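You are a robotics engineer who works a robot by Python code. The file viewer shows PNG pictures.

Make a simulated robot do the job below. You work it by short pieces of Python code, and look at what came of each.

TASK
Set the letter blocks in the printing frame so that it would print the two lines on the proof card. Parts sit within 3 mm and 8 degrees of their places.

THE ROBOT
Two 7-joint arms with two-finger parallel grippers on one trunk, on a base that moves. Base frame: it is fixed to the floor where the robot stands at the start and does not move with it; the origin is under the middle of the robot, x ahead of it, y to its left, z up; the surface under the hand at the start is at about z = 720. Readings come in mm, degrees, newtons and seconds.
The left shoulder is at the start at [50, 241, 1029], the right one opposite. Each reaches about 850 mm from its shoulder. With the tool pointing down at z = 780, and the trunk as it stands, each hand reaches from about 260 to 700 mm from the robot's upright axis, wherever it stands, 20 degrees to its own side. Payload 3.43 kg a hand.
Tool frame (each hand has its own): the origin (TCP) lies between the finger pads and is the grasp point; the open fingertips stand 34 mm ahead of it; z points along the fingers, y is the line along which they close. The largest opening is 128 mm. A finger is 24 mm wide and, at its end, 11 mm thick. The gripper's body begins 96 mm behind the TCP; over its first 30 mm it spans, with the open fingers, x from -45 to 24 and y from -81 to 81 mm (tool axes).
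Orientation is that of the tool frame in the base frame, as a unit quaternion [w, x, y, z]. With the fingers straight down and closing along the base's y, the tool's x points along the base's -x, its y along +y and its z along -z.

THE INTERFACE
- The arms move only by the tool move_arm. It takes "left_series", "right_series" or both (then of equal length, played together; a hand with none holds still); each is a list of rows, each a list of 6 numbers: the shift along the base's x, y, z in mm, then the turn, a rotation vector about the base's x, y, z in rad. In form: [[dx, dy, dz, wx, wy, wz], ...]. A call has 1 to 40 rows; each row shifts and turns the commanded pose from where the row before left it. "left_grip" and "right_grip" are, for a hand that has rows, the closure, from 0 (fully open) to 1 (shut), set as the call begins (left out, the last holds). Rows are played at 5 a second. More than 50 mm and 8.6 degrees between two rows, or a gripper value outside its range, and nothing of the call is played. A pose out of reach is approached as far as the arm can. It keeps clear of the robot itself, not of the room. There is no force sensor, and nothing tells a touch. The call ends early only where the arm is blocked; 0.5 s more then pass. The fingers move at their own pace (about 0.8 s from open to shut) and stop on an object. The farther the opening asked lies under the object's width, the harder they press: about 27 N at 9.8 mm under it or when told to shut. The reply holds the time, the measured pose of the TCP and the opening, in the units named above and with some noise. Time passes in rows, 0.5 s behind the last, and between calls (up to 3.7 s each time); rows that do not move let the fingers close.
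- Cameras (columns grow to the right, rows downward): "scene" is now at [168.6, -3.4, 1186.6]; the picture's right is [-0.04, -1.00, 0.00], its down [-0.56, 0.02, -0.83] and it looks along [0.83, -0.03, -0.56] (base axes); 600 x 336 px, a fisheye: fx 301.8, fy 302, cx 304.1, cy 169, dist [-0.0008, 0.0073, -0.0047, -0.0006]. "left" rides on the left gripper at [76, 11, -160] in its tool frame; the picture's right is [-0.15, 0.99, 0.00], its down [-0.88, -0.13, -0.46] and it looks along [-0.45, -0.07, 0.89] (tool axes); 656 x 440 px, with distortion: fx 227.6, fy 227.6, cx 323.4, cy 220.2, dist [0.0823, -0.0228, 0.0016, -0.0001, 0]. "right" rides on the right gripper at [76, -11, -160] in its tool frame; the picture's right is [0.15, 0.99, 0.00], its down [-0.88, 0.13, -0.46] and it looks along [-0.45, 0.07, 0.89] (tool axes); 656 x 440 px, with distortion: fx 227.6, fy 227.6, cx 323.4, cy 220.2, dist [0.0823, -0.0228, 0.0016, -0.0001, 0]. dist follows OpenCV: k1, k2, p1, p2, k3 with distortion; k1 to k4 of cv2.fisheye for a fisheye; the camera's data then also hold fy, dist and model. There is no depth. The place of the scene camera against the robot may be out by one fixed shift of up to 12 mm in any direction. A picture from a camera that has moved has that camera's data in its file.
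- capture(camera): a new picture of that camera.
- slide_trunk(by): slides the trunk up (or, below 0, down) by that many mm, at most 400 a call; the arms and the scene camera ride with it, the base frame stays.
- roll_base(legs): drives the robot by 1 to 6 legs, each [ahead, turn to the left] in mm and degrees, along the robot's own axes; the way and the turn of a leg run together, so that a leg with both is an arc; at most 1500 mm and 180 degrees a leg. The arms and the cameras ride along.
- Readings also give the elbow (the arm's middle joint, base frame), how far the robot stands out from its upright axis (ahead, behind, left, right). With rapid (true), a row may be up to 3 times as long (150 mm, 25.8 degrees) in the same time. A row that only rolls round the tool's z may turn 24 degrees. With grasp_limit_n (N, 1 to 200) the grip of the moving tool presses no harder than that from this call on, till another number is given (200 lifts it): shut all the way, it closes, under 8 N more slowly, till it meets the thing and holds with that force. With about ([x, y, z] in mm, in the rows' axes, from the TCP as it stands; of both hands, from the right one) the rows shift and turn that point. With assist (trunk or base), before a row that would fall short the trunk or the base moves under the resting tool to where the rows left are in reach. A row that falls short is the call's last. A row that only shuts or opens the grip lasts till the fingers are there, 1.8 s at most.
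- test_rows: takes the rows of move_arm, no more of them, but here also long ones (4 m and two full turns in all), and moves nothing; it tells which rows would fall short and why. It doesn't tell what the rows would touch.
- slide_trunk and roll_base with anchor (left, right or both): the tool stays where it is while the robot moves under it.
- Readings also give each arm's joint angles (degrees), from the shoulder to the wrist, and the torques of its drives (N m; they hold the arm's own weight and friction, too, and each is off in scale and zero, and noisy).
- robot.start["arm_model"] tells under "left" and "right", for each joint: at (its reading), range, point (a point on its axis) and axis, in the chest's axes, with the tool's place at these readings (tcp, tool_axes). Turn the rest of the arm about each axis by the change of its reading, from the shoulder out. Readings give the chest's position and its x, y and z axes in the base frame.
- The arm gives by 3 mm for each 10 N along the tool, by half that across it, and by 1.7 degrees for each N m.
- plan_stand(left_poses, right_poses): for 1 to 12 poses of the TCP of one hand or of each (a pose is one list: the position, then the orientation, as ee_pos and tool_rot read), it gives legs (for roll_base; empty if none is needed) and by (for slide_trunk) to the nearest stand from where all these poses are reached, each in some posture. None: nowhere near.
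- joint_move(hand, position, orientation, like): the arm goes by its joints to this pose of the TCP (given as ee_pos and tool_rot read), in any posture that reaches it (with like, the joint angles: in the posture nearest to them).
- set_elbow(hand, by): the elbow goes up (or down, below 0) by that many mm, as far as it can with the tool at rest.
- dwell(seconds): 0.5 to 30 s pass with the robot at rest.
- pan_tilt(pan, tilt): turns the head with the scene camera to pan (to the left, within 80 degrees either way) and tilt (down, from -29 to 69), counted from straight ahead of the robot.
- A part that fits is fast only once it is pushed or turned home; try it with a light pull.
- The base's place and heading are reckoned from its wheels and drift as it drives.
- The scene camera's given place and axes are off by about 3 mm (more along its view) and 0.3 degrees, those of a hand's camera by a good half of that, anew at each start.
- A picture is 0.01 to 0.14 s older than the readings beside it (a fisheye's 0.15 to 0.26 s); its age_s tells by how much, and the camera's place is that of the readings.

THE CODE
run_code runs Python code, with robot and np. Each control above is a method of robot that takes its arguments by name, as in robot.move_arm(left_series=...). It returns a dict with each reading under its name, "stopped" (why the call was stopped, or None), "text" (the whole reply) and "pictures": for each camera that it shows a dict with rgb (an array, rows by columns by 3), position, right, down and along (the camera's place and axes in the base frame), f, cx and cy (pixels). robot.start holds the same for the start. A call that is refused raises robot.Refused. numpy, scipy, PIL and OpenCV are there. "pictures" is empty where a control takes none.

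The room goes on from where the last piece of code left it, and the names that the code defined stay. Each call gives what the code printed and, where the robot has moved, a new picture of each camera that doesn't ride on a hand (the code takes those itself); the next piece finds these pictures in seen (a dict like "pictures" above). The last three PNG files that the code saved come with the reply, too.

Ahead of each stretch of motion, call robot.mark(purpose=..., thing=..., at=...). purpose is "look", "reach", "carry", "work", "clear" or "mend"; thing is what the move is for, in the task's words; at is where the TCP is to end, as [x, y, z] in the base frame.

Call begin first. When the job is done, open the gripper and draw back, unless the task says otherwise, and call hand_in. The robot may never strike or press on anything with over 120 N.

Request:
begin()

```text
The code runs in /workdir/runs/start0.
t: 0.0
left_ee_pos: [522.9, 177.6, 944.8]
left_tool_rot: [0.0, 0.0, 1.0, 0.0]
left_gripper_width: 128.0
left_joint angles: [93.6, 28.1, -66.6, 77.2, 87.5, -115.2, 49.3]
left_joint torques: [14.7, -0.67, 5.6, 0.67, 0.01, 0.04, 0.16]
left_elbow: [329.9, 372.3, 1051.8]
right_ee_pos: [385.8, -227.0, 1024.2]
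right_tool_rot: [0.0, 0.0, 1.0, 0.0]
right_gripper_width: 128.1
right_joint angles: [-22.5, 141.2, 45.5, 103.8, -42.8, 88.1, -136.4]
right_joint torques: [6.98, 2.74, 4.98, -5.97, -0.02, 0.04, -0.03]
right_elbow: [159.2, -422.8, 1255.1]
trunk travel left (down, up): [-200.0, 201.0]
robot x, y, heading: [-1.4, 2.3, -0.1]
stands out: [572.0, 280.0, 444.0, 498.0]
chest position: [-0.3, 1.1, 1028.5]
chest axes: [[1.0, 0.0, 0.0], [0.0, 1.0, 0.0], [0.0, 0.0, 1.0]]
head pan, tilt: [-2.0, 33.7]
at 0 s; pictures: scene
```

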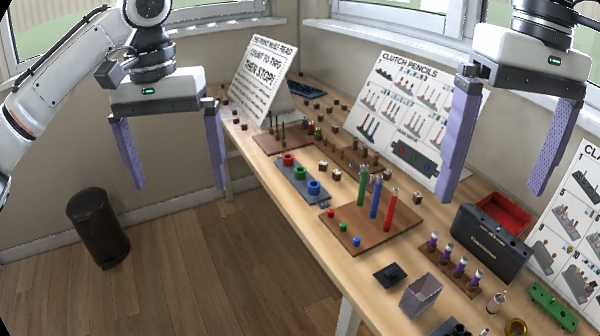

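```python
from PIL import Image
import cv2, json
print({k:(v if k not in ('pictures','arm_model','text') else None) for k,v in robot.start.items()})
print(robot.start['arm_model'])
def save(p,name,scale=2,crop=None):
    im=p['rgb']
    if crop: im=im[crop[1]:crop[3],crop[0]:crop[2]]
    im=cv2.resize(np.ascontiguousarray(im),None,fx=scale,fy=scale,interpolation=cv2.INTER_CUBIC)
    Image.fromarray(im).save(name)
P={}
for c in ['scene','left','right']:
    r=robot.capture(camera=c)
    P[c]=r['pictures'][c]
    print({k:v for k,v in P[c].items() if k!='rgb'})
    save(P[c],c+'.png',2.5 if c=='scene' else 2)
print(r['text'])
```

```text
{'stopped': None, 'text': None, 't': 0.0, 'left_ee_pos': [522.9, 177.6, 944.8], 'left_tool_rot': [0.0, 0.0, 1.0, 0.0], 'left_gripper_width': 128.0, 'left_joint angles': [93.6, 28.1, -66.6, 77.2, 87.5, -115.2, 49.3], 'left_joint torques': [14.7, -0.67, 5.6, 0.67, 0.01, 0.04, 0.16], 'left_elbow': [329.9, 372.3, 1051.8], 'right_ee_pos': [385.8, -227.0, 1024.2], 'right_tool_rot': [0.0, 0.0, 1.0, 0.0], 'right_gripper_width': 128.1, 'right_joint angles': [-22.5, 141.2, 45.5, 103.8, -42.8, 88.1, -136.4], 'right_joint torques': [6.98, 2.74, 4.98, -5.97, -0.02, 0.04, -0.03], 'right_elbow': [159.2, -422.8, 1255.1], 'trunk travel left (down, up)': [-200.0, 201.0], 'robot x, y, heading': [-1.4, 2.3, -0.1], 'stands out': [572.0, 280.0, 444.0, 498.0], 'chest position': [-0.3, 1.1, 1028.5], 'chest axes': [[1.0, 0.0, 0.0], [0.0, 1.0, 0.0], [0.0, 0.0, 1.0]], 'head pan, tilt': [-2.0, 33.7], 'pictures': None, 'arm_model': None}
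{'left': {'at': [93.57, 28.07, -66.59, 77.22, 87.5, -115.17, 49.29], 'range': [[-66.0, 170.0], [-23.0, 147.0], [-147.0, 147.0], [2.0, 144.0], [-164.0, 164.0], [-115.0, 115.0], [-172.0, 172.0]], 'point': [[50.0, 176.8, 0.0], [50.0, 241.2, 0.0], [131.9, 284.9, 5.1], [331.1, 370.8, 25.5], [403.2, 317.7, 65.5], [523.8, 177.9, 152.2], [523.8, 177.8, 97.2]], 'axis': [[0.0, -1.0, 0.0], [-0.0622, 0.0, 0.9981], [-0.8807, -0.4705, -0.0549], [0.2437, -0.3506, -0.9043], [-0.5909, 0.6857, -0.4251], [-0.7577, -0.6526, 0.0006], [0.0006, 0.0003, 1.0]], 'slides': [False, False, False, False, False, False, False], 'tcp': [523.6, 177.8, -83.8], 'tool_axes': [[-1.0, -0.0004, 0.0006], [-0.0004, 1.0, -0.0003], [-0.0006, -0.0003, -1.0]]}, 'right': {'at': [-22.5, 141.21, 45.46, 103.76, -42.76, 88.13, -136.42], 'range': [[-66.0, 170.0], [-23.0, 147.0], [-147.0, 147.0], [2.0, 144.0], [-164.0, 164.0], [-115.0, 115.0], [-172.0, 172.0]], 'point': [[50.0, -176.7, 0.0], [50.0, -241.1, 0.0], [77.7, -299.4, 67.0], [158.9, -424.2, 226.1], [238.1, -367.6, 237.8], [385.9, -227.2, 231.4], [385.9, -227.1, 176.4]], 'axis': [[0.0, -1.0, 0.0], [-0.9239, 0.0, 0.3827], [0.2983, -0.6264, 0.7201], [-0.4903, 0.5467, 0.6787], [0.7244, 0.6887, -0.0314], [-0.689, 0.7248, 0.0002], [0.0008, 0.001, -1.0]], 'slides': [False, False, False, False, False, False, False], 'tcp': [386.0, -226.9, -4.6], 'tool_axes': [[-1.0, 0.0005, -0.0008], [0.0005, 1.0, 0.001], [0.0008, 0.001, -1.0]]}}
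{'position': array([ 168.6,   -3.4, 1186.6]), 'right': array([-0.0351, -0.9994,  0.    ]), 'down': array([-0.555 ,  0.0195, -0.8316]), 'along': array([ 0.8311, -0.0292, -0.5554]), 'f': 301.8, 'cx': 304.1, 'cy': 169.0, 'fy': 302.0, 'dist': array([-0.0008,  0.0073, -0.0047, -0.0006]), 'model': 'fisheye', 'age_s': 0.178}
{'position': array([ 448.4,  188.2, 1104. ]), 'right': array([1.479e-01, 9.890e-01, 1.000e-04]), 'down': array([ 0.8804, -0.1317,  0.4557]), 'along': array([ 0.4507, -0.0673, -0.8901]), 'f': 227.6, 'cx': 323.4, 'cy': 220.2, 'fy': 227.6, 'dist': array([ 0.0823, -0.0228,  0.0016, -0.0001,  0.    ]), 'model': 'radial', 'age_s': 0.026}
{'position': array([ 309.1, -238.2, 1184.5]), 'right': array([-1.464e-01,  9.892e-01,  3.000e-04]), 'down': array([0.8807, 0.1302, 0.4553]), 'along': array([ 0.4504,  0.0669, -0.8903]), 'f': 227.6, 'cx': 323.4, 'cy': 220.2, 'fy': 227.6, 'dist': array([ 0.0823, -0.0228,  0.0016, -0.0001,  0.    ]), 'model': 'radial', 'age_s': 0.022}
taken
at 0 s; pictures: scene.png, left.png, right.png
```

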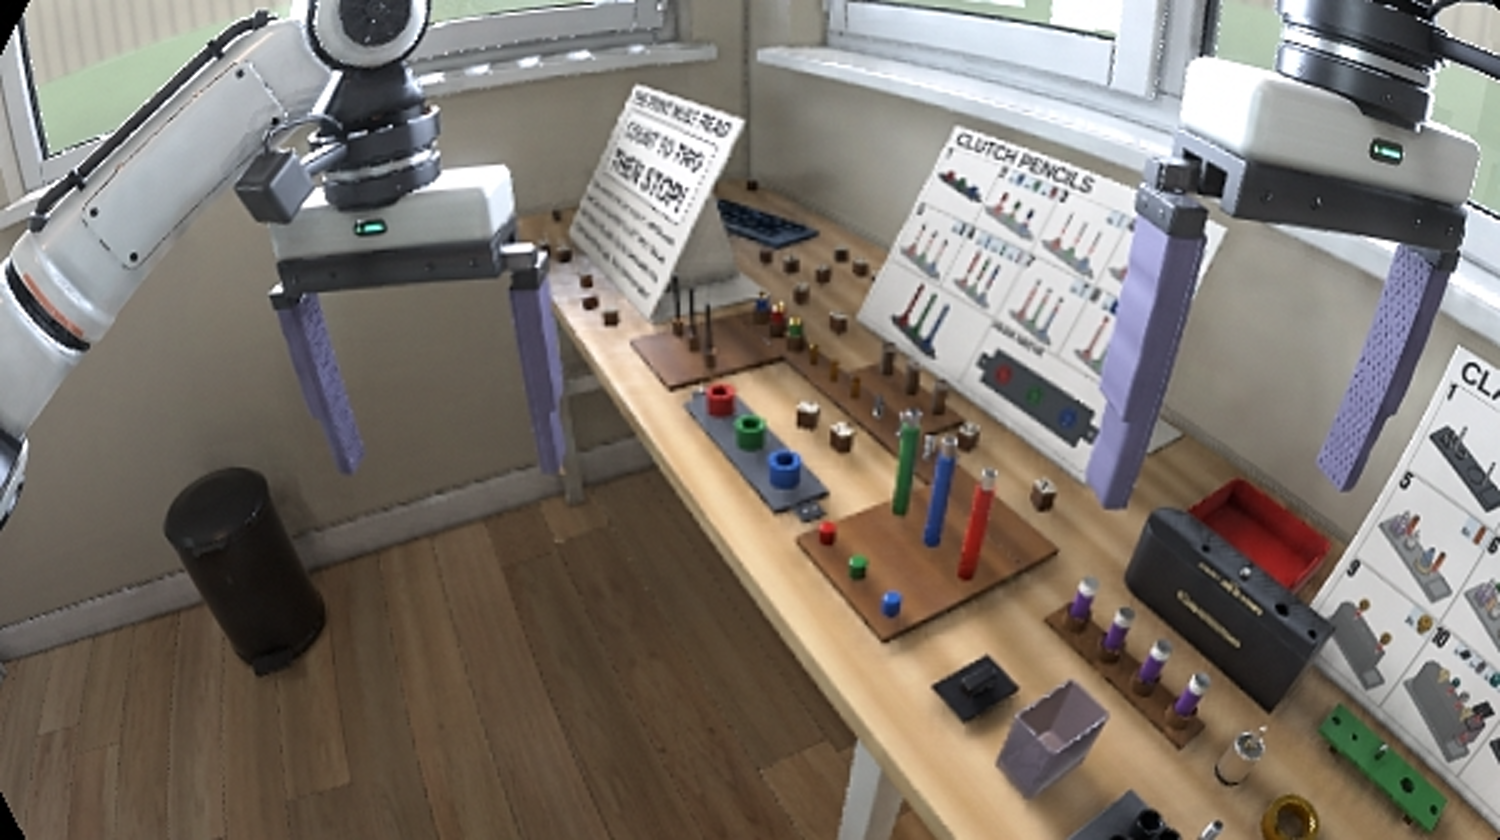

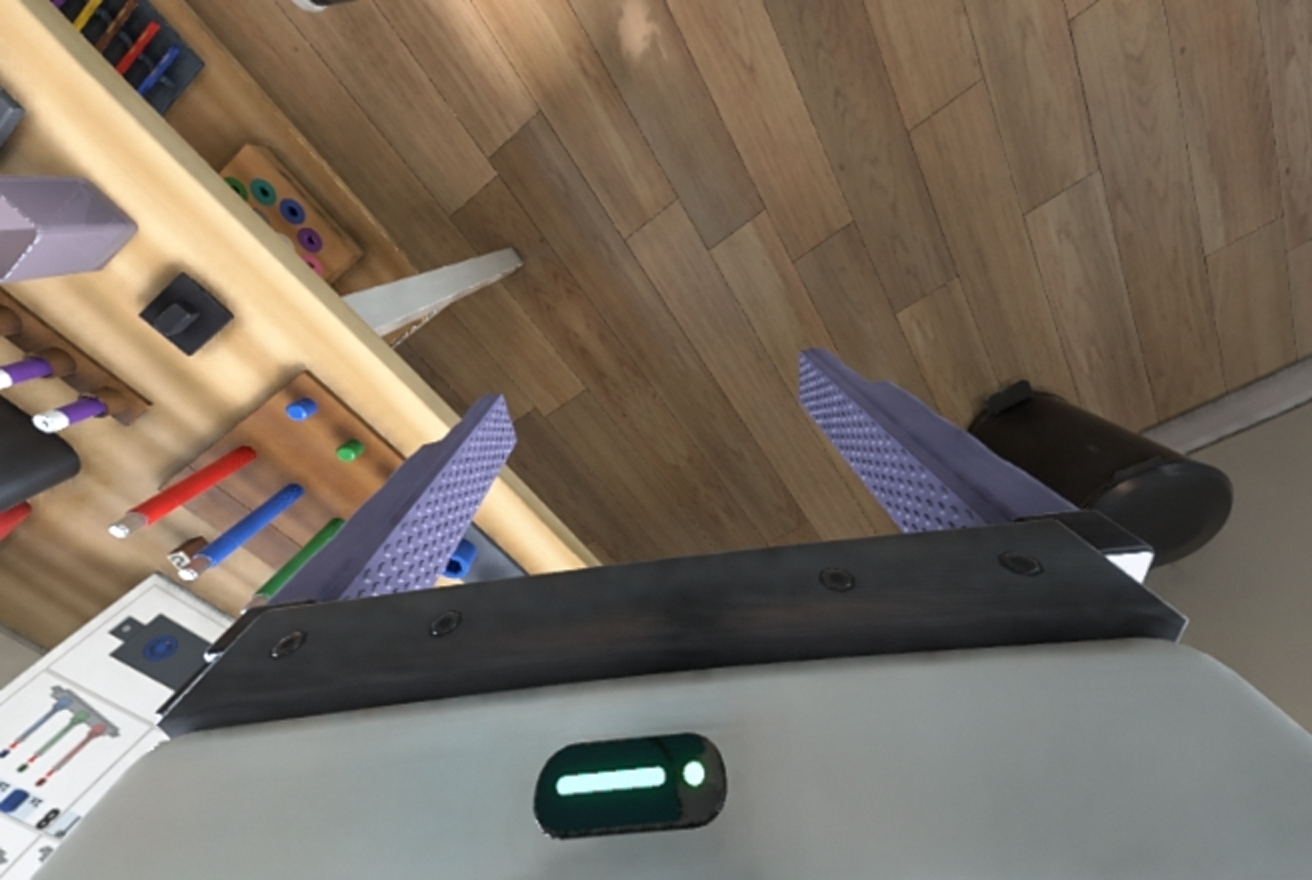

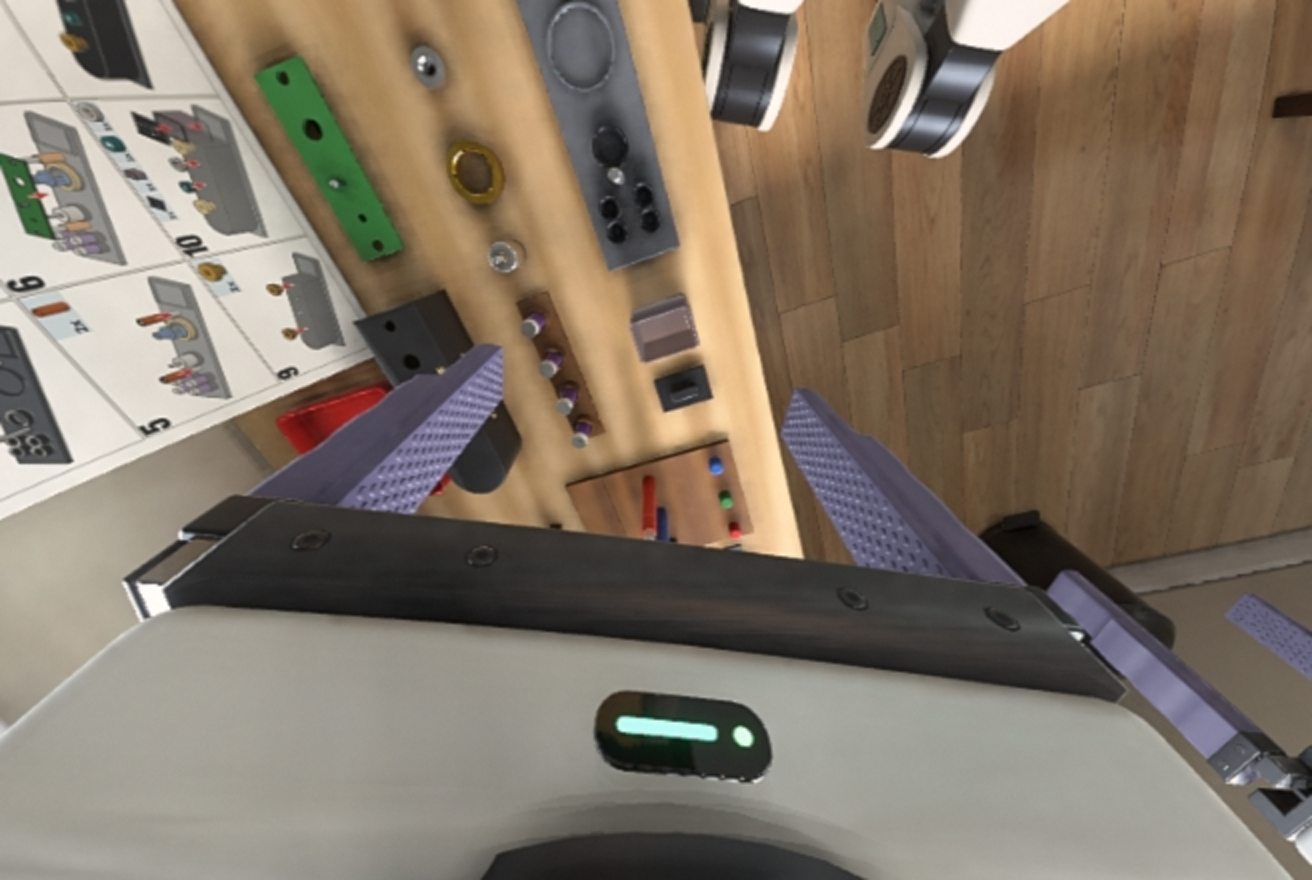

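```python
def ray(p,u,v):
    K=np.array([[p['f'],0,p['cx']],[0,p.get('fy',p['f']),p['cy']],[0,0,1.]])
    pts=np.array([[[u,v]]],dtype=np.float64)
    if p['model']=='fisheye':
        n=cv2.fisheye.undistortPoints(pts,K,np.array(p['dist'],float).reshape(4,1))[0,0]
    else:
        n=cv2.undistortPointsIter(pts,K,np.array(p['dist'],float),None,None,(3,100,1e-9))[0,0]
    d=n[0]*np.array(p['right'])+n[1]*np.array(p['down'])+np.array(p['along'])
    return d/np.linalg.norm(d)
def hit(p,u,v,z=720):
    d=ray(p,u,v); o=np.array(p['position'],float)
    return o+d*(z-o[2])/d[2]
def proj(p,X):
    X=np.atleast_2d(np.array(X,float))-np.array(p['position'])
    c=np.stack([X@np.array(p['right']),X@np.array(p['down']),X@np.array(p['along'])],1)
    if p['model']=='fisheye':
        r=np.hypot(c[:,0],c[:,1]); th=np.arctan2(r,c[:,2]); k=p['dist']
        td=th*(1+k[0]*th**2+k[1]*th**4+k[2]*th**6+k[3]*th**8)
        x=c[:,0]/np.maximum(r,1e-9)*td; y=c[:,1]/np.maximum(r,1e-9)*td
    else:
        x0=c[:,0]/c[:,2]; y0=c[:,1]/c[:,2]; r2=x0**2+y0**2; k1,k2,p1,p2,k3=p['dist']
        s=1+k1*r2+k2*r2**2+k3*r2**3
        x=x0*s+2*p1*x0*y0+p2*(r2+2*x0**2); y=y0*s+p1*(r2+2*y0**2)+2*p2*x0*y0
        bad=(c[:,2]<1e-3)|(r2>4.5)
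        x[bad]=-100;y[bad]=-100
    return np.stack([p['f']*x+p['cx'],p.get('fy',p['f'])*y+p['cy']],1)
s=P['scene']
for n,(u,v) in dict(edge1=(548,308),edge2=(700,505),edge3=(915,825),far1=(525,215),far2=(720,180),frame1=(720,205),frame2=(815,235),frame3=(775,248),card1=(570,238),card2=(650,320),card3=(765,292),blk=(1043,505),blk2=(842,447),blk3=(752,188),wall1=(870,255),c2a=(860,320),c2b=(1090,490)).items():
    print(n,hit(s,u/2.5,v/2.5).round())
for n,(u,v) in dict(bin=(265,670),leg=(572,500),wallfloor1=(0,680),wallfloor2=(650,470)).items():
    print(n,hit(s,u/2.5,v/2.5,0).round())
save(s,'a.png',7,(200,20,380,160))
save(s,'b.png',7,(260,110,440,230))
```

```text
edge1 [1188.  281.  720.]
edge2 [726.  35. 720.]
edge3 [ 386. -113.  720.]
far1 [1668.  438.  720.]
far2 [1874.   29.  720.]
frame1 [1676.   27.  720.]
frame2 [1483. -150.  720.]
frame3 [1415.  -73.  720.]
card1 [1503.  307.  720.]
card2 [1134.  119.  720.]
card3 [1224.  -48.  720.]
blk [ 708. -306.  720.]
blk2 [ 817. -113.  720.]
blk3 [1802.  -42.  720.]
wall1 [1381. -236.  720.]
c2a [1123. -179.  720.]
c2b [ 728. -367.  720.]
bin [1017. 1042.    0.]
leg [1611.  418.    0.]
wallfloor1 [ 824. 1927.    0.]
wallfloor2 [1732.  229.    0.]
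at 0 s; pictures: a.png, b.png
```

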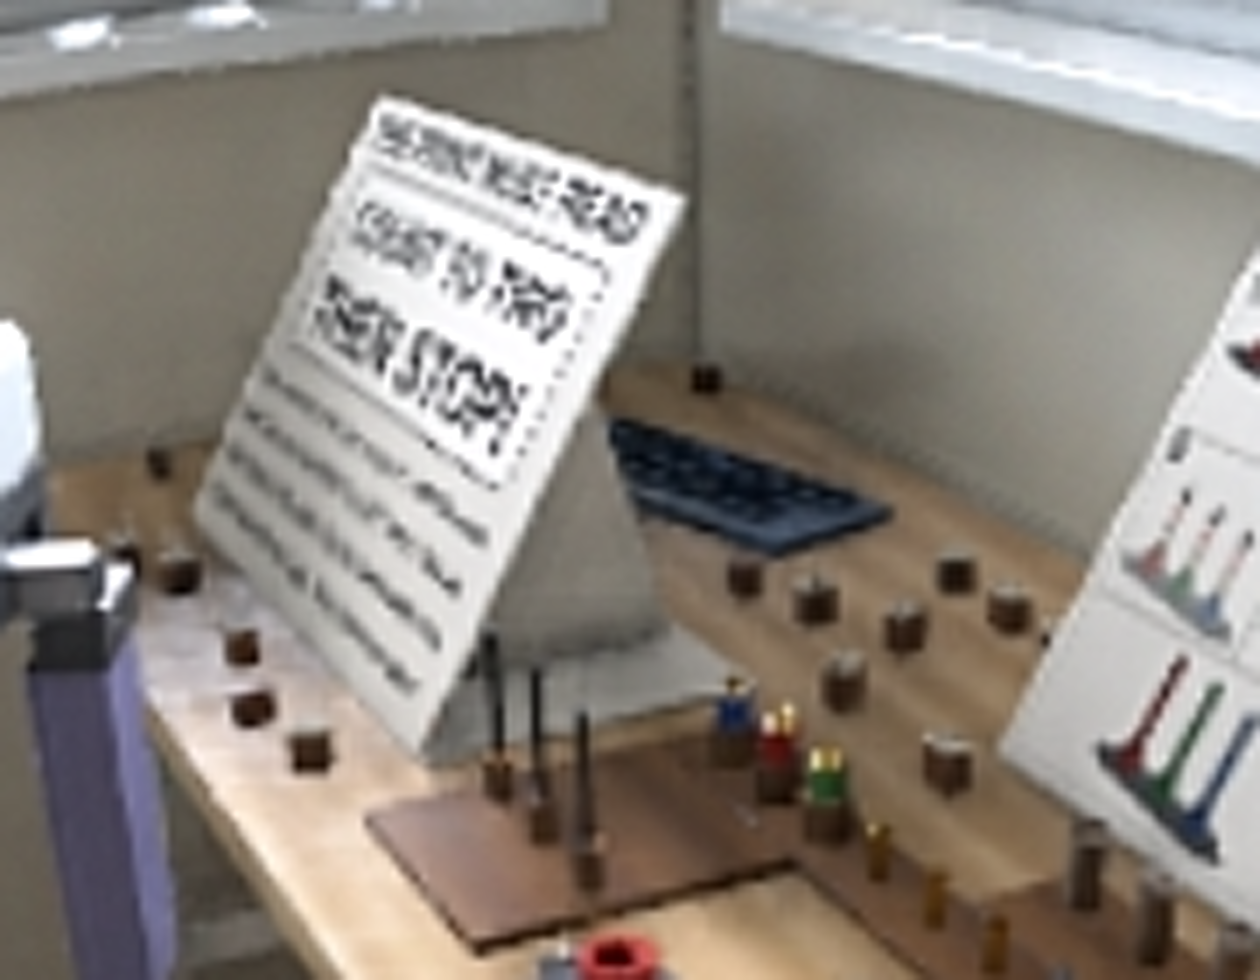

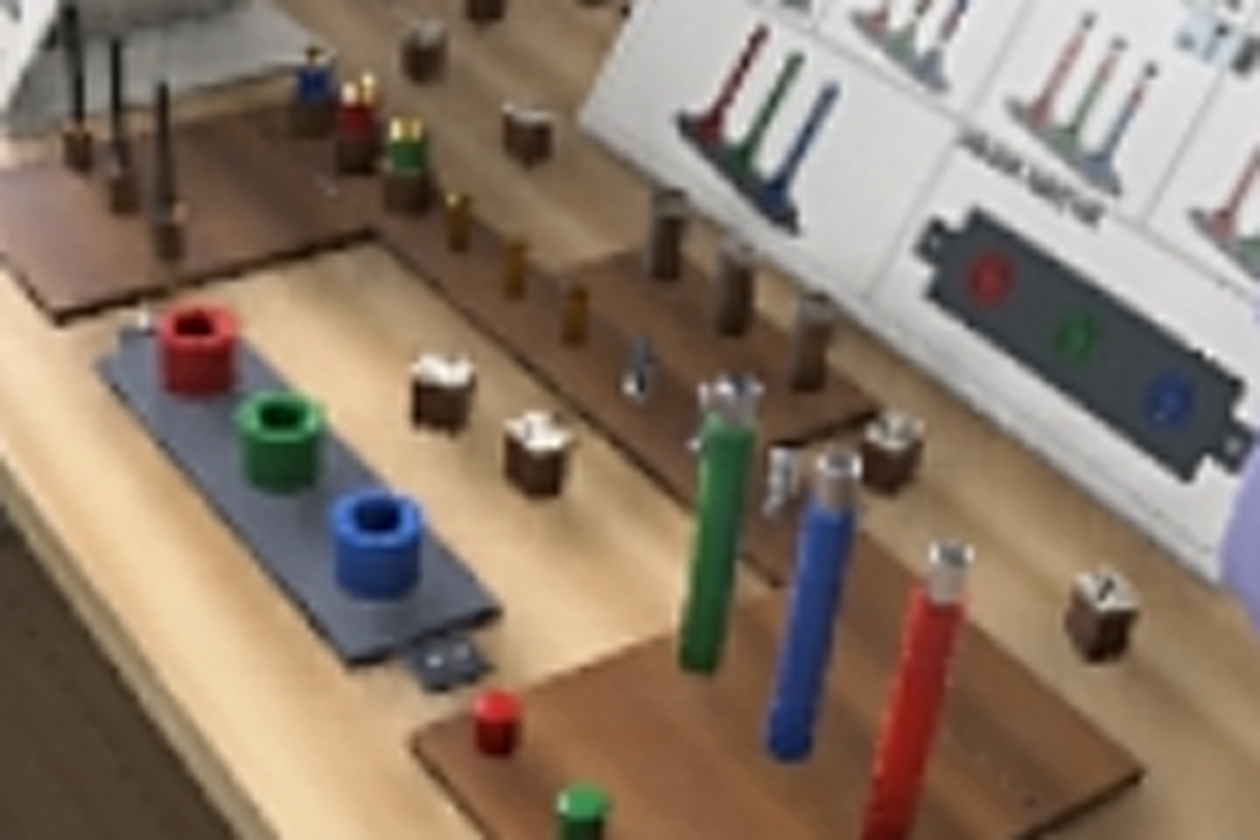

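```python
robot.mark(purpose="look",thing="printing frame and letter blocks on the bench",at=[385.8,-227,1024.2])
r=robot.pan_tilt(pan=-70,tilt=40)
print(r['text'])
s2=robot.capture(camera='scene')['pictures']['scene']
save(s2,'a.png',2.5)
```

```text
t: 1.8
left_ee_pos: [522.9, 177.6, 944.8]
left_tool_rot: [0.0, 0.0, 1.0, 0.0]
left_gripper_width: 128.0
left_joint angles: [93.6, 28.1, -66.6, 77.2, 87.5, -115.2, 49.3]
left_joint torques: [14.08, -0.39, 5.57, 0.69, 0.04, 0.05, 0.17]
left_elbow: [329.9, 372.3, 1051.8]
right_ee_pos: [385.9, -227.0, 1024.2]
right_tool_rot: [0.0, 0.0, 1.0, 0.0]
right_gripper_width: 128.1
right_joint angles: [-22.5, 141.2, 45.5, 103.8, -42.8, 88.1, -136.4]
right_joint torques: [7.06, 2.64, 4.99, -5.91, -0.01, 0.04, -0.04]
right_elbow: [159.2, -422.8, 1255.1]
trunk travel left (down, up): [-200.0, 201.0]
robot x, y, heading: [-1.4, 2.3, -0.1]
stands out: [572.0, 280.0, 444.0, 498.0]
chest position: [-0.3, 1.1, 1028.6]
chest axes: [[1.0, 0.0, 0.0], [0.0, 1.0, 0.0], [0.0, 0.0, 1.0]]
head pan, tilt: [-70.1, 40.0]
at 2 s; pictures: scene, a.png
```

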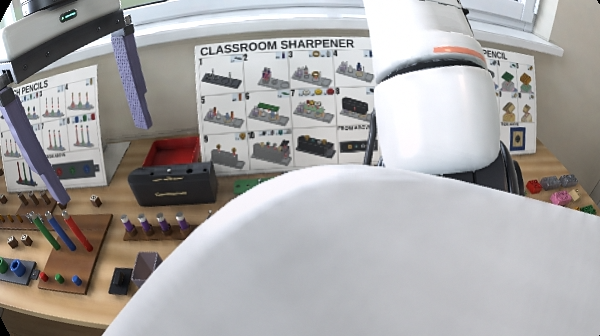

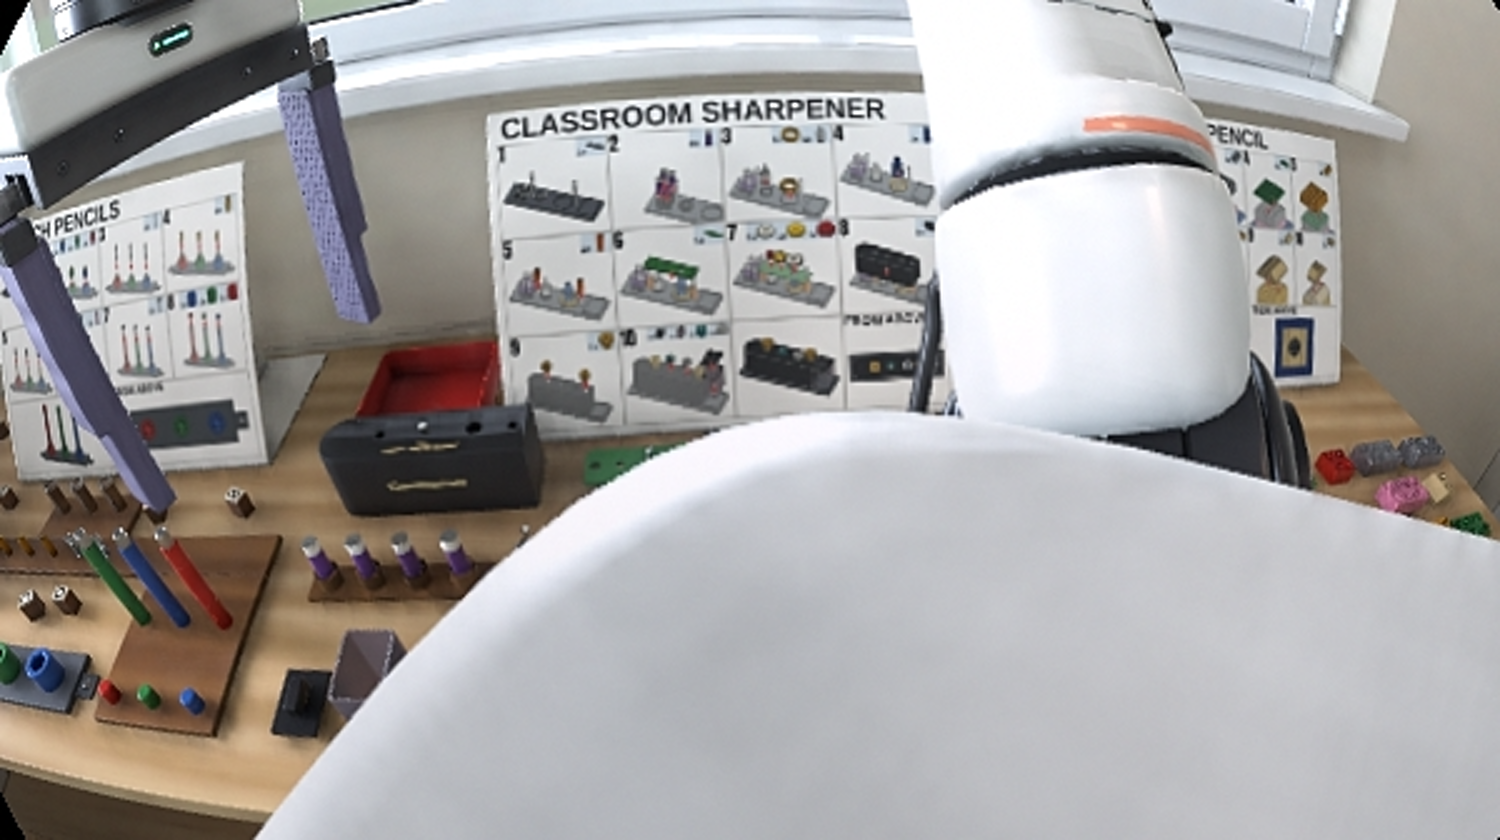

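```python
robot.mark(purpose="look",thing="floor on the way to the printing frame",at=[385.8,-227,1024.2])
r=robot.pan_tilt(pan=35,tilt=36)
s3=robot.capture(camera='scene')['pictures']['scene']
save(s3,'a.png',2.5)
def tri(obs):
    A=np.zeros((3,3));b=np.zeros(3)
    for p,u,v in obs:
        d=ray(p,u,v);M=np.eye(3)-np.outer(d,d);A+=M;b+=M@np.array(p['position'])
    X=np.linalg.solve(A,b)
    return X,[np.round(proj(p,X)[0]-[u,v],1) for p,u,v in obs]
L,R=P['left'],P['right']
print(tri([(s,886/2.5,640/2.5),(L,305/2,370/2),(R,727/2,440/2),(s2,215/2.5,735/2.5)]))
print(tri([(s,965/2.5,722/2.5),(L,186/2,272/2),(R,705/2,365/2)]))
for u,v in [(690,0),(740,280),(800,555)]: print(hit(R,u/2,v/2).round())
for u,v in [(40,0),(330,290),(598,565)]: print(hit(L,u/2,v/2).round())
```

```text
(array([ 532.19616147, -113.63019227,  731.93885495]), [array([0.3, 3.5]), array([-2.9,  1.4]), array([0.2, 3.2]), array([0.4, 1.8])])
(array([ 448.79970761, -156.75284021,  733.87512218]), [array([-0.5,  3.9]), array([-3. ,  0.5]), array([0.1, 2.9])])
[ 176. -225.  720.]
[ 359. -140.  720.]
[680.  17. 720.]
[ 290. -161.  720.]
[475. -67. 720.]
[786.  84. 720.]
at 4 s; pictures: scene, a.png
```

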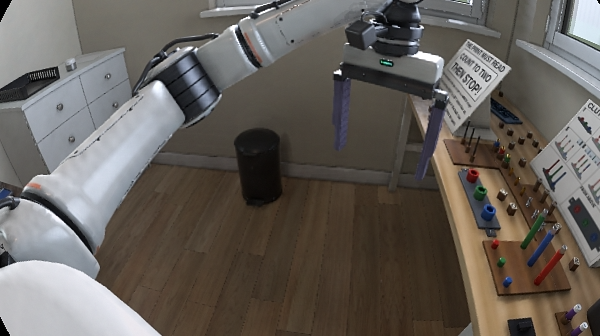

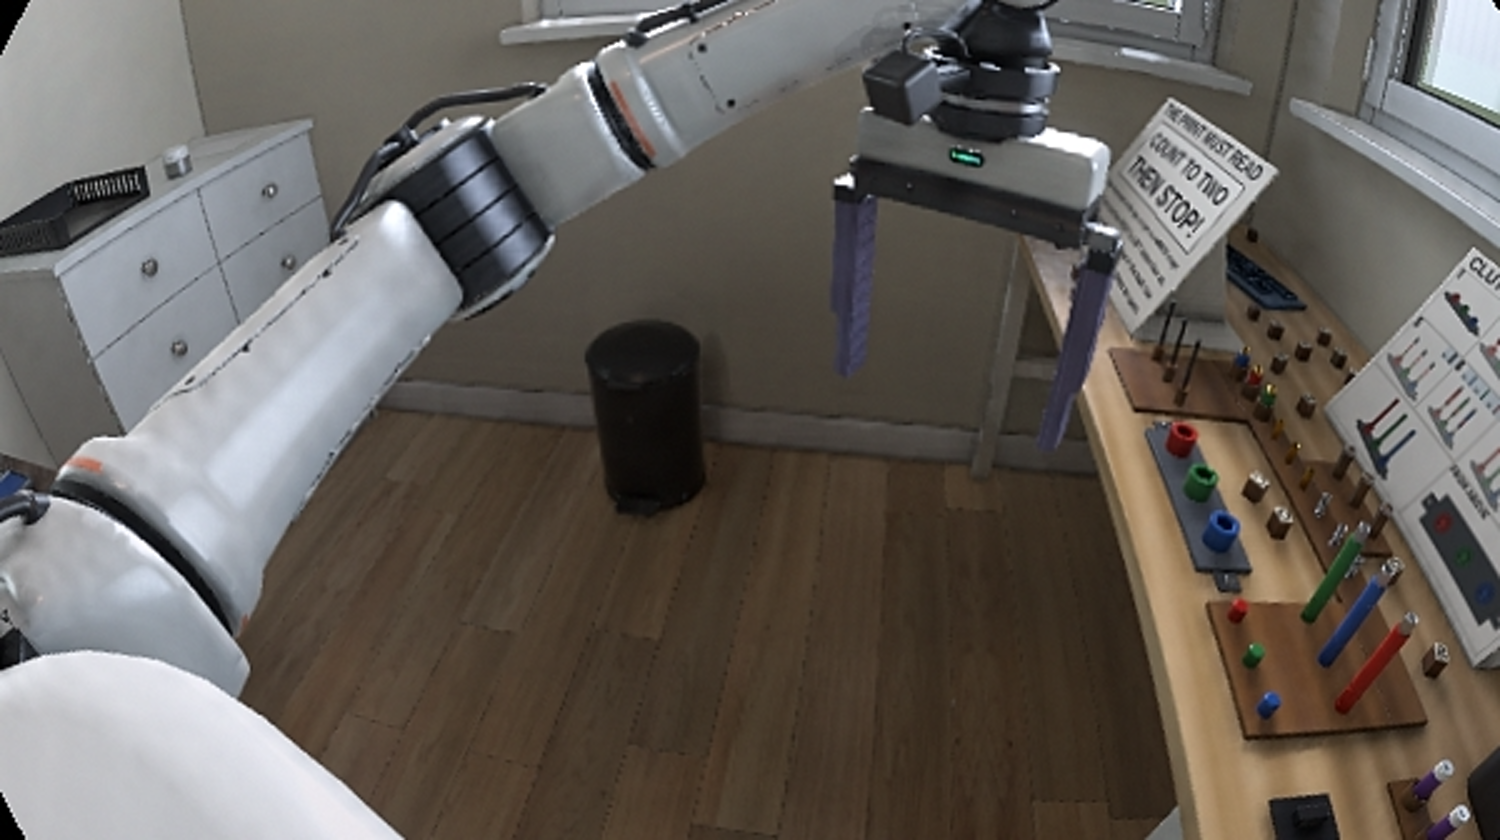

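```python
E=np.array([hit(R,690/2,0),hit(R,740/2,280/2),hit(R,800/2,555/2),hit(L,20,0),hit(L,330/2,290/2),hit(L,598/2,565/2),hit(s,548/2.5,308/2.5),hit(s,700/2.5,505/2.5)])
pf=np.polyfit(E[:,0],E[:,1],1);ang=np.arctan(pf[0]);print(np.degrees(ang),pf)
U=np.array([np.cos(ang),np.sin(ang),0]);D=np.array([np.sin(ang),-np.cos(ang),0]);O=np.array([0,pf[1],0]);O=O-U*(O@U)
def sd(X): X=np.array(X,float);return np.array([(X-O)@U,(X-O)@D,X[2]])
def xyz(s_,d_,z=0): return O+U*s_+D*d_+np.array([0,0,z])
print('robot',sd([0,0,0]))
for n,(u,v) in dict(far1=(525,215),far2=(720,180),frame1=(720,205),frame2=(815,235),frame3=(775,248),card1=(570,238),card2=(650,320),card3=(765,292),blk=(1043,505),blk2=(842,447),blk3=(752,188),wall1=(870,255),c2a=(860,320),c2b=(1090,490)).items():
    print(n,sd(hit(s,u/2.5,v/2.5)).round())
for n,(u,v) in dict(bin=(640,515),binr=(705,490),binl=(608,490),leg=(980,477),wall=(800,455),wall2=(400,408),wall3=(1080,473)).items():
    print(n,sd(hit(s3,u/2.5,v/2.5,0)).round())
print('leg2',sd(hit(L,520/2,258/2,0)).round())
def hit_s(p,u,v,sv):
    d=ray(p,u,v);o=np.array(p['position']);t=(sv-(o-O)@U)/(d@U);return o+t*d
c2=sd(hit(s,650/2.5,320/2.5));c1=sd(hit(s,570/2.5,238/2.5))
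print('top right',sd(hit_s(s,745/2.5,120/2.5,c2[0])),sd(hit_s(s3,1279/2.5,168/2.5,c2[0])))
print('top left',sd(hit_s(s,638/2.5,86/2.5,c1[0])),sd(hit_s(s3,1170/2.5,98/2.5,c1[0])))
X,e=tri([(s,745/2.5,120/2.5),(s3,1279/2.5,168/2.5)]);print(sd(X),e)
X,e=tri([(s,953/2.5,126/2.5),(s3,1473/2.5,247/2.5)]);print('clutch card top left',sd(X),e)
X,e=tri([(s,1227/2.5,228/2.5),(s2,243/2.5,162/2.5)]);print('clutch card top right',sd(X),e)
X,e=tri([(s,757/2.5,52/2.5),(s3,1291/2.5,101/2.5)]);print('sill',sd(X),e)
print(s3['position'],s2['position'])
save(s3,'a.png',7,(430,30,570,180))
```

```text
26.327116827519294 [   0.4948198  -311.50335601]
robot [ 9.05285338e-16 -2.79193179e+02  0.00000000e+00]
far1 [1689.   68.  720.]
far2 [1693.  526.  720.]
frame1 [1514.  440.  720.]
frame2 [1263.  513.  720.]
frame3 [1236.  414.  720.]
card1 [1483.  112.  720.]
card2 [1070.  117.  720.]
card3 [1076.  306.  720.]
blk [499. 309. 720.]
blk2 [682. 185. 720.]
blk3 [1596.  558.  720.]
wall1 [1133.  545.  720.]
c2a [928. 379. 720.]
c2b [490. 373. 720.]
bin [1364. -729.    0.]
binr [1474. -599.    0.]
binl [1436. -831.    0.]
leg [1620.   66.    0.]
wall [1642. -390.    0.]
wall2 [ 1673. -1579.     0.]
wall3 [1671.  341.    0.]
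leg2 [412.  45.   0.]
top right [1069.62551922  271.28771219  989.71328743] [1069.62551922  272.07953535  991.30635508]
top left [1483.14213231  265.0436686   990.82509172] [1483.14213231  260.39479437  991.43673811]
[1055.17203066  263.73205564  993.57446522] [array([-0. , -0.2]), array([-0. ,  0.2])]
clutch card top left [ 872.69281101  469.25408534 1004.3985211 ] [array([0. , 0.3]), array([ 0.1, -0.3])]
clutch card top right [500.94266457 534.58649934 986.99074604] [array([-0.1,  0.2]), array([-0. , -0.2])]
sill [1530.6619849   536.11087535 1032.10155239] [array([0. , 0.1]), array([ 0. , -0.1])]
[ 149.5   55.9 1182.6] [ 102.   -88.5 1175.9]
at 4 s; pictures: a.png
```

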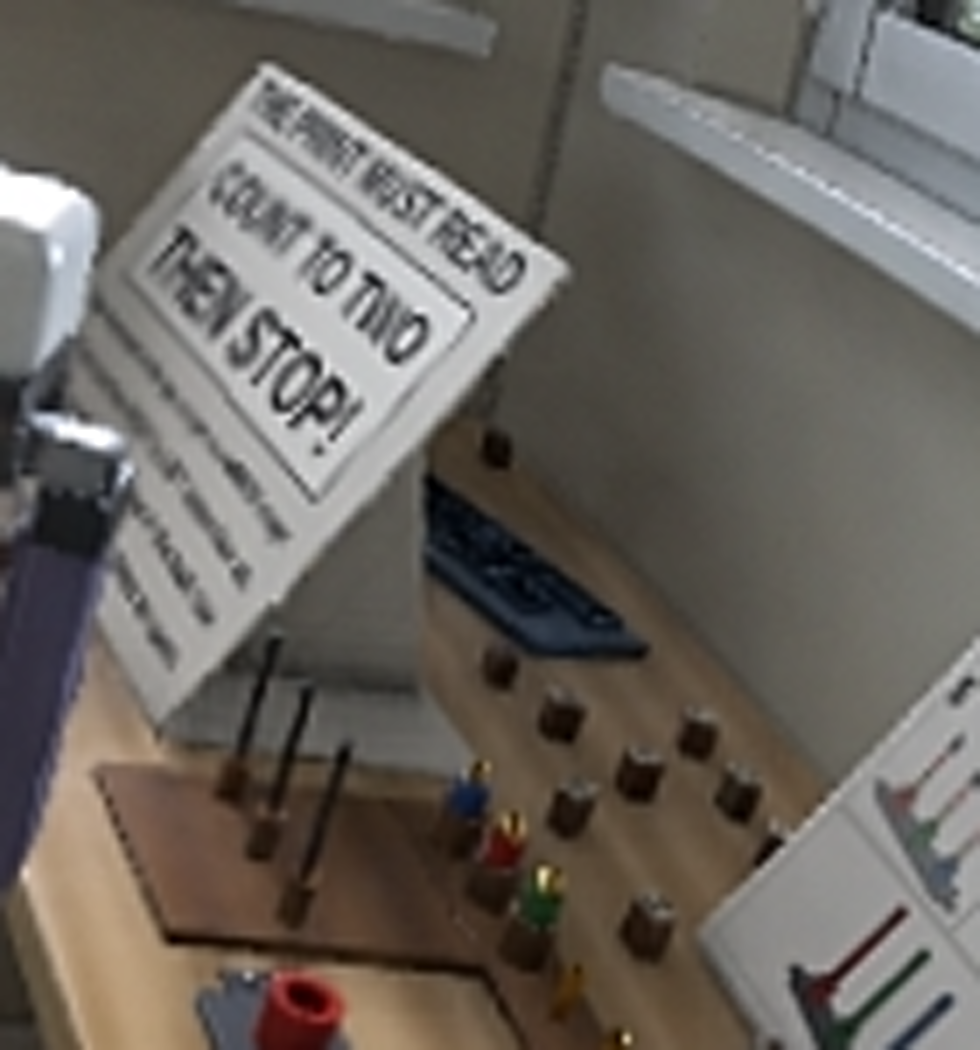

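```python
robot.mark(purpose="look",thing="room of the base beside the bench",at=[385.8,-227,1024.2])
r=robot.pan_tilt(pan=0,tilt=69)
s4=robot.capture(camera='scene')['pictures']['scene']
save(s4,'a.png',2.5)
print({k:v for k,v in s4.items() if k!='rgb'})
```

```text
{'position': array([ 130.2,   -0. , 1136.4]), 'right': array([ 3.e-04, -1.e+00,  0.e+00]), 'down': array([-9.320e-01, -3.000e-04, -3.624e-01]), 'along': array([ 3.624e-01,  1.000e-04, -9.320e-01]), 'f': 301.8, 'cx': 304.1, 'cy': 169.0, 'fy': 302.0, 'dist': array([-0.0008,  0.0073, -0.0047, -0.0006]), 'model': 'fisheye', 'age_s': 0.185}
at 5 s; pictures: scene, a.png
```

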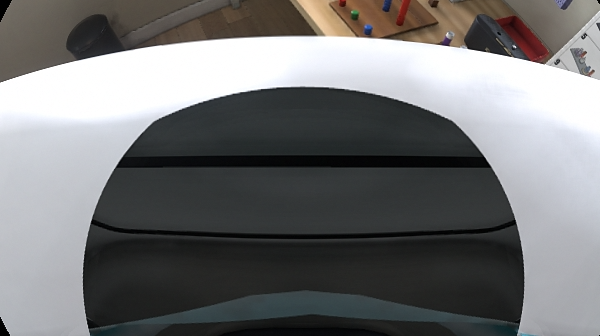

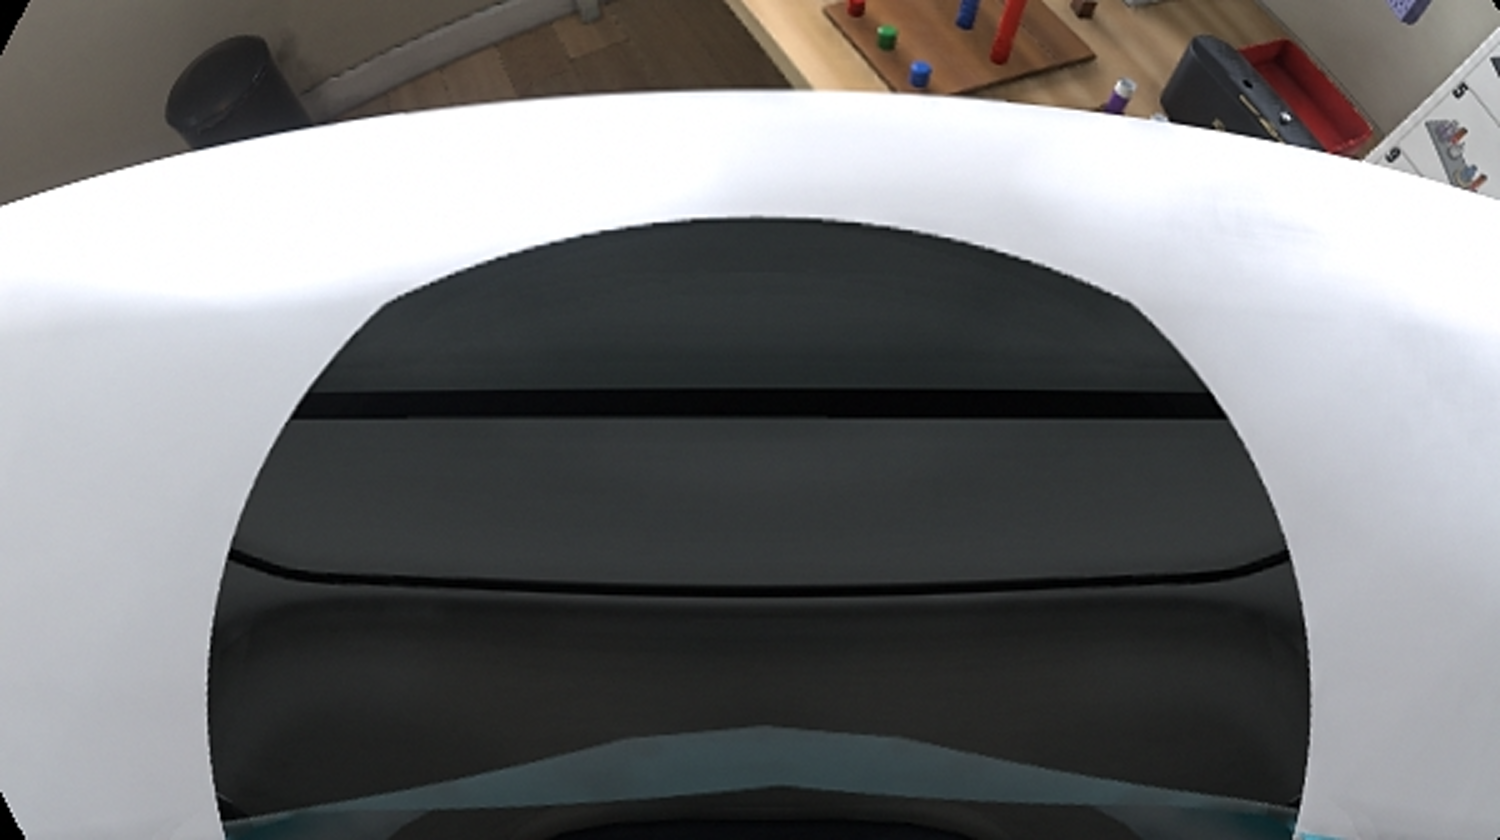

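```python
for z in [0,100,300,700,1000]:
    print(z,[hit(R,u/2,v/2,z).round() for u,v in [(740,125),(930,155),(880,100),(1065,0)]],hit(L,310/2,8/2,z).round())
save(R,'a.png',6,(330,0,560,110))
save(L,'b.png',6,(100,0,330,190))
```

```text
0 [array([141., -64.,   0.]), array([140., 350.,   0.]), array([ 64., 208.,   0.]), array([-122.,  488.,    0.])] [  75. -353.    0.]
100 [array([155., -79., 100.]), array([154., 300., 100.]), array([ 85., 170., 100.]), array([-85., 426., 100.])] [ 109. -304.  100.]
300 [array([ 183., -108.,  300.]), array([183., 201., 300.]), array([126.,  95., 300.]), array([-13., 304., 300.])] [ 177. -206.  300.]
700 [array([ 240., -167.,  700.]), array([240.,   2., 700.]), array([209., -56., 700.]), array([133.,  59., 700.])] [312. -10. 700.]
1000 [array([ 283., -211., 1000.]), array([ 283., -147., 1000.]), array([ 271., -169., 1000.]), array([ 242., -125., 1000.])] [ 413.  137. 1000.]
at 5 s; pictures: a.png, b.png
```

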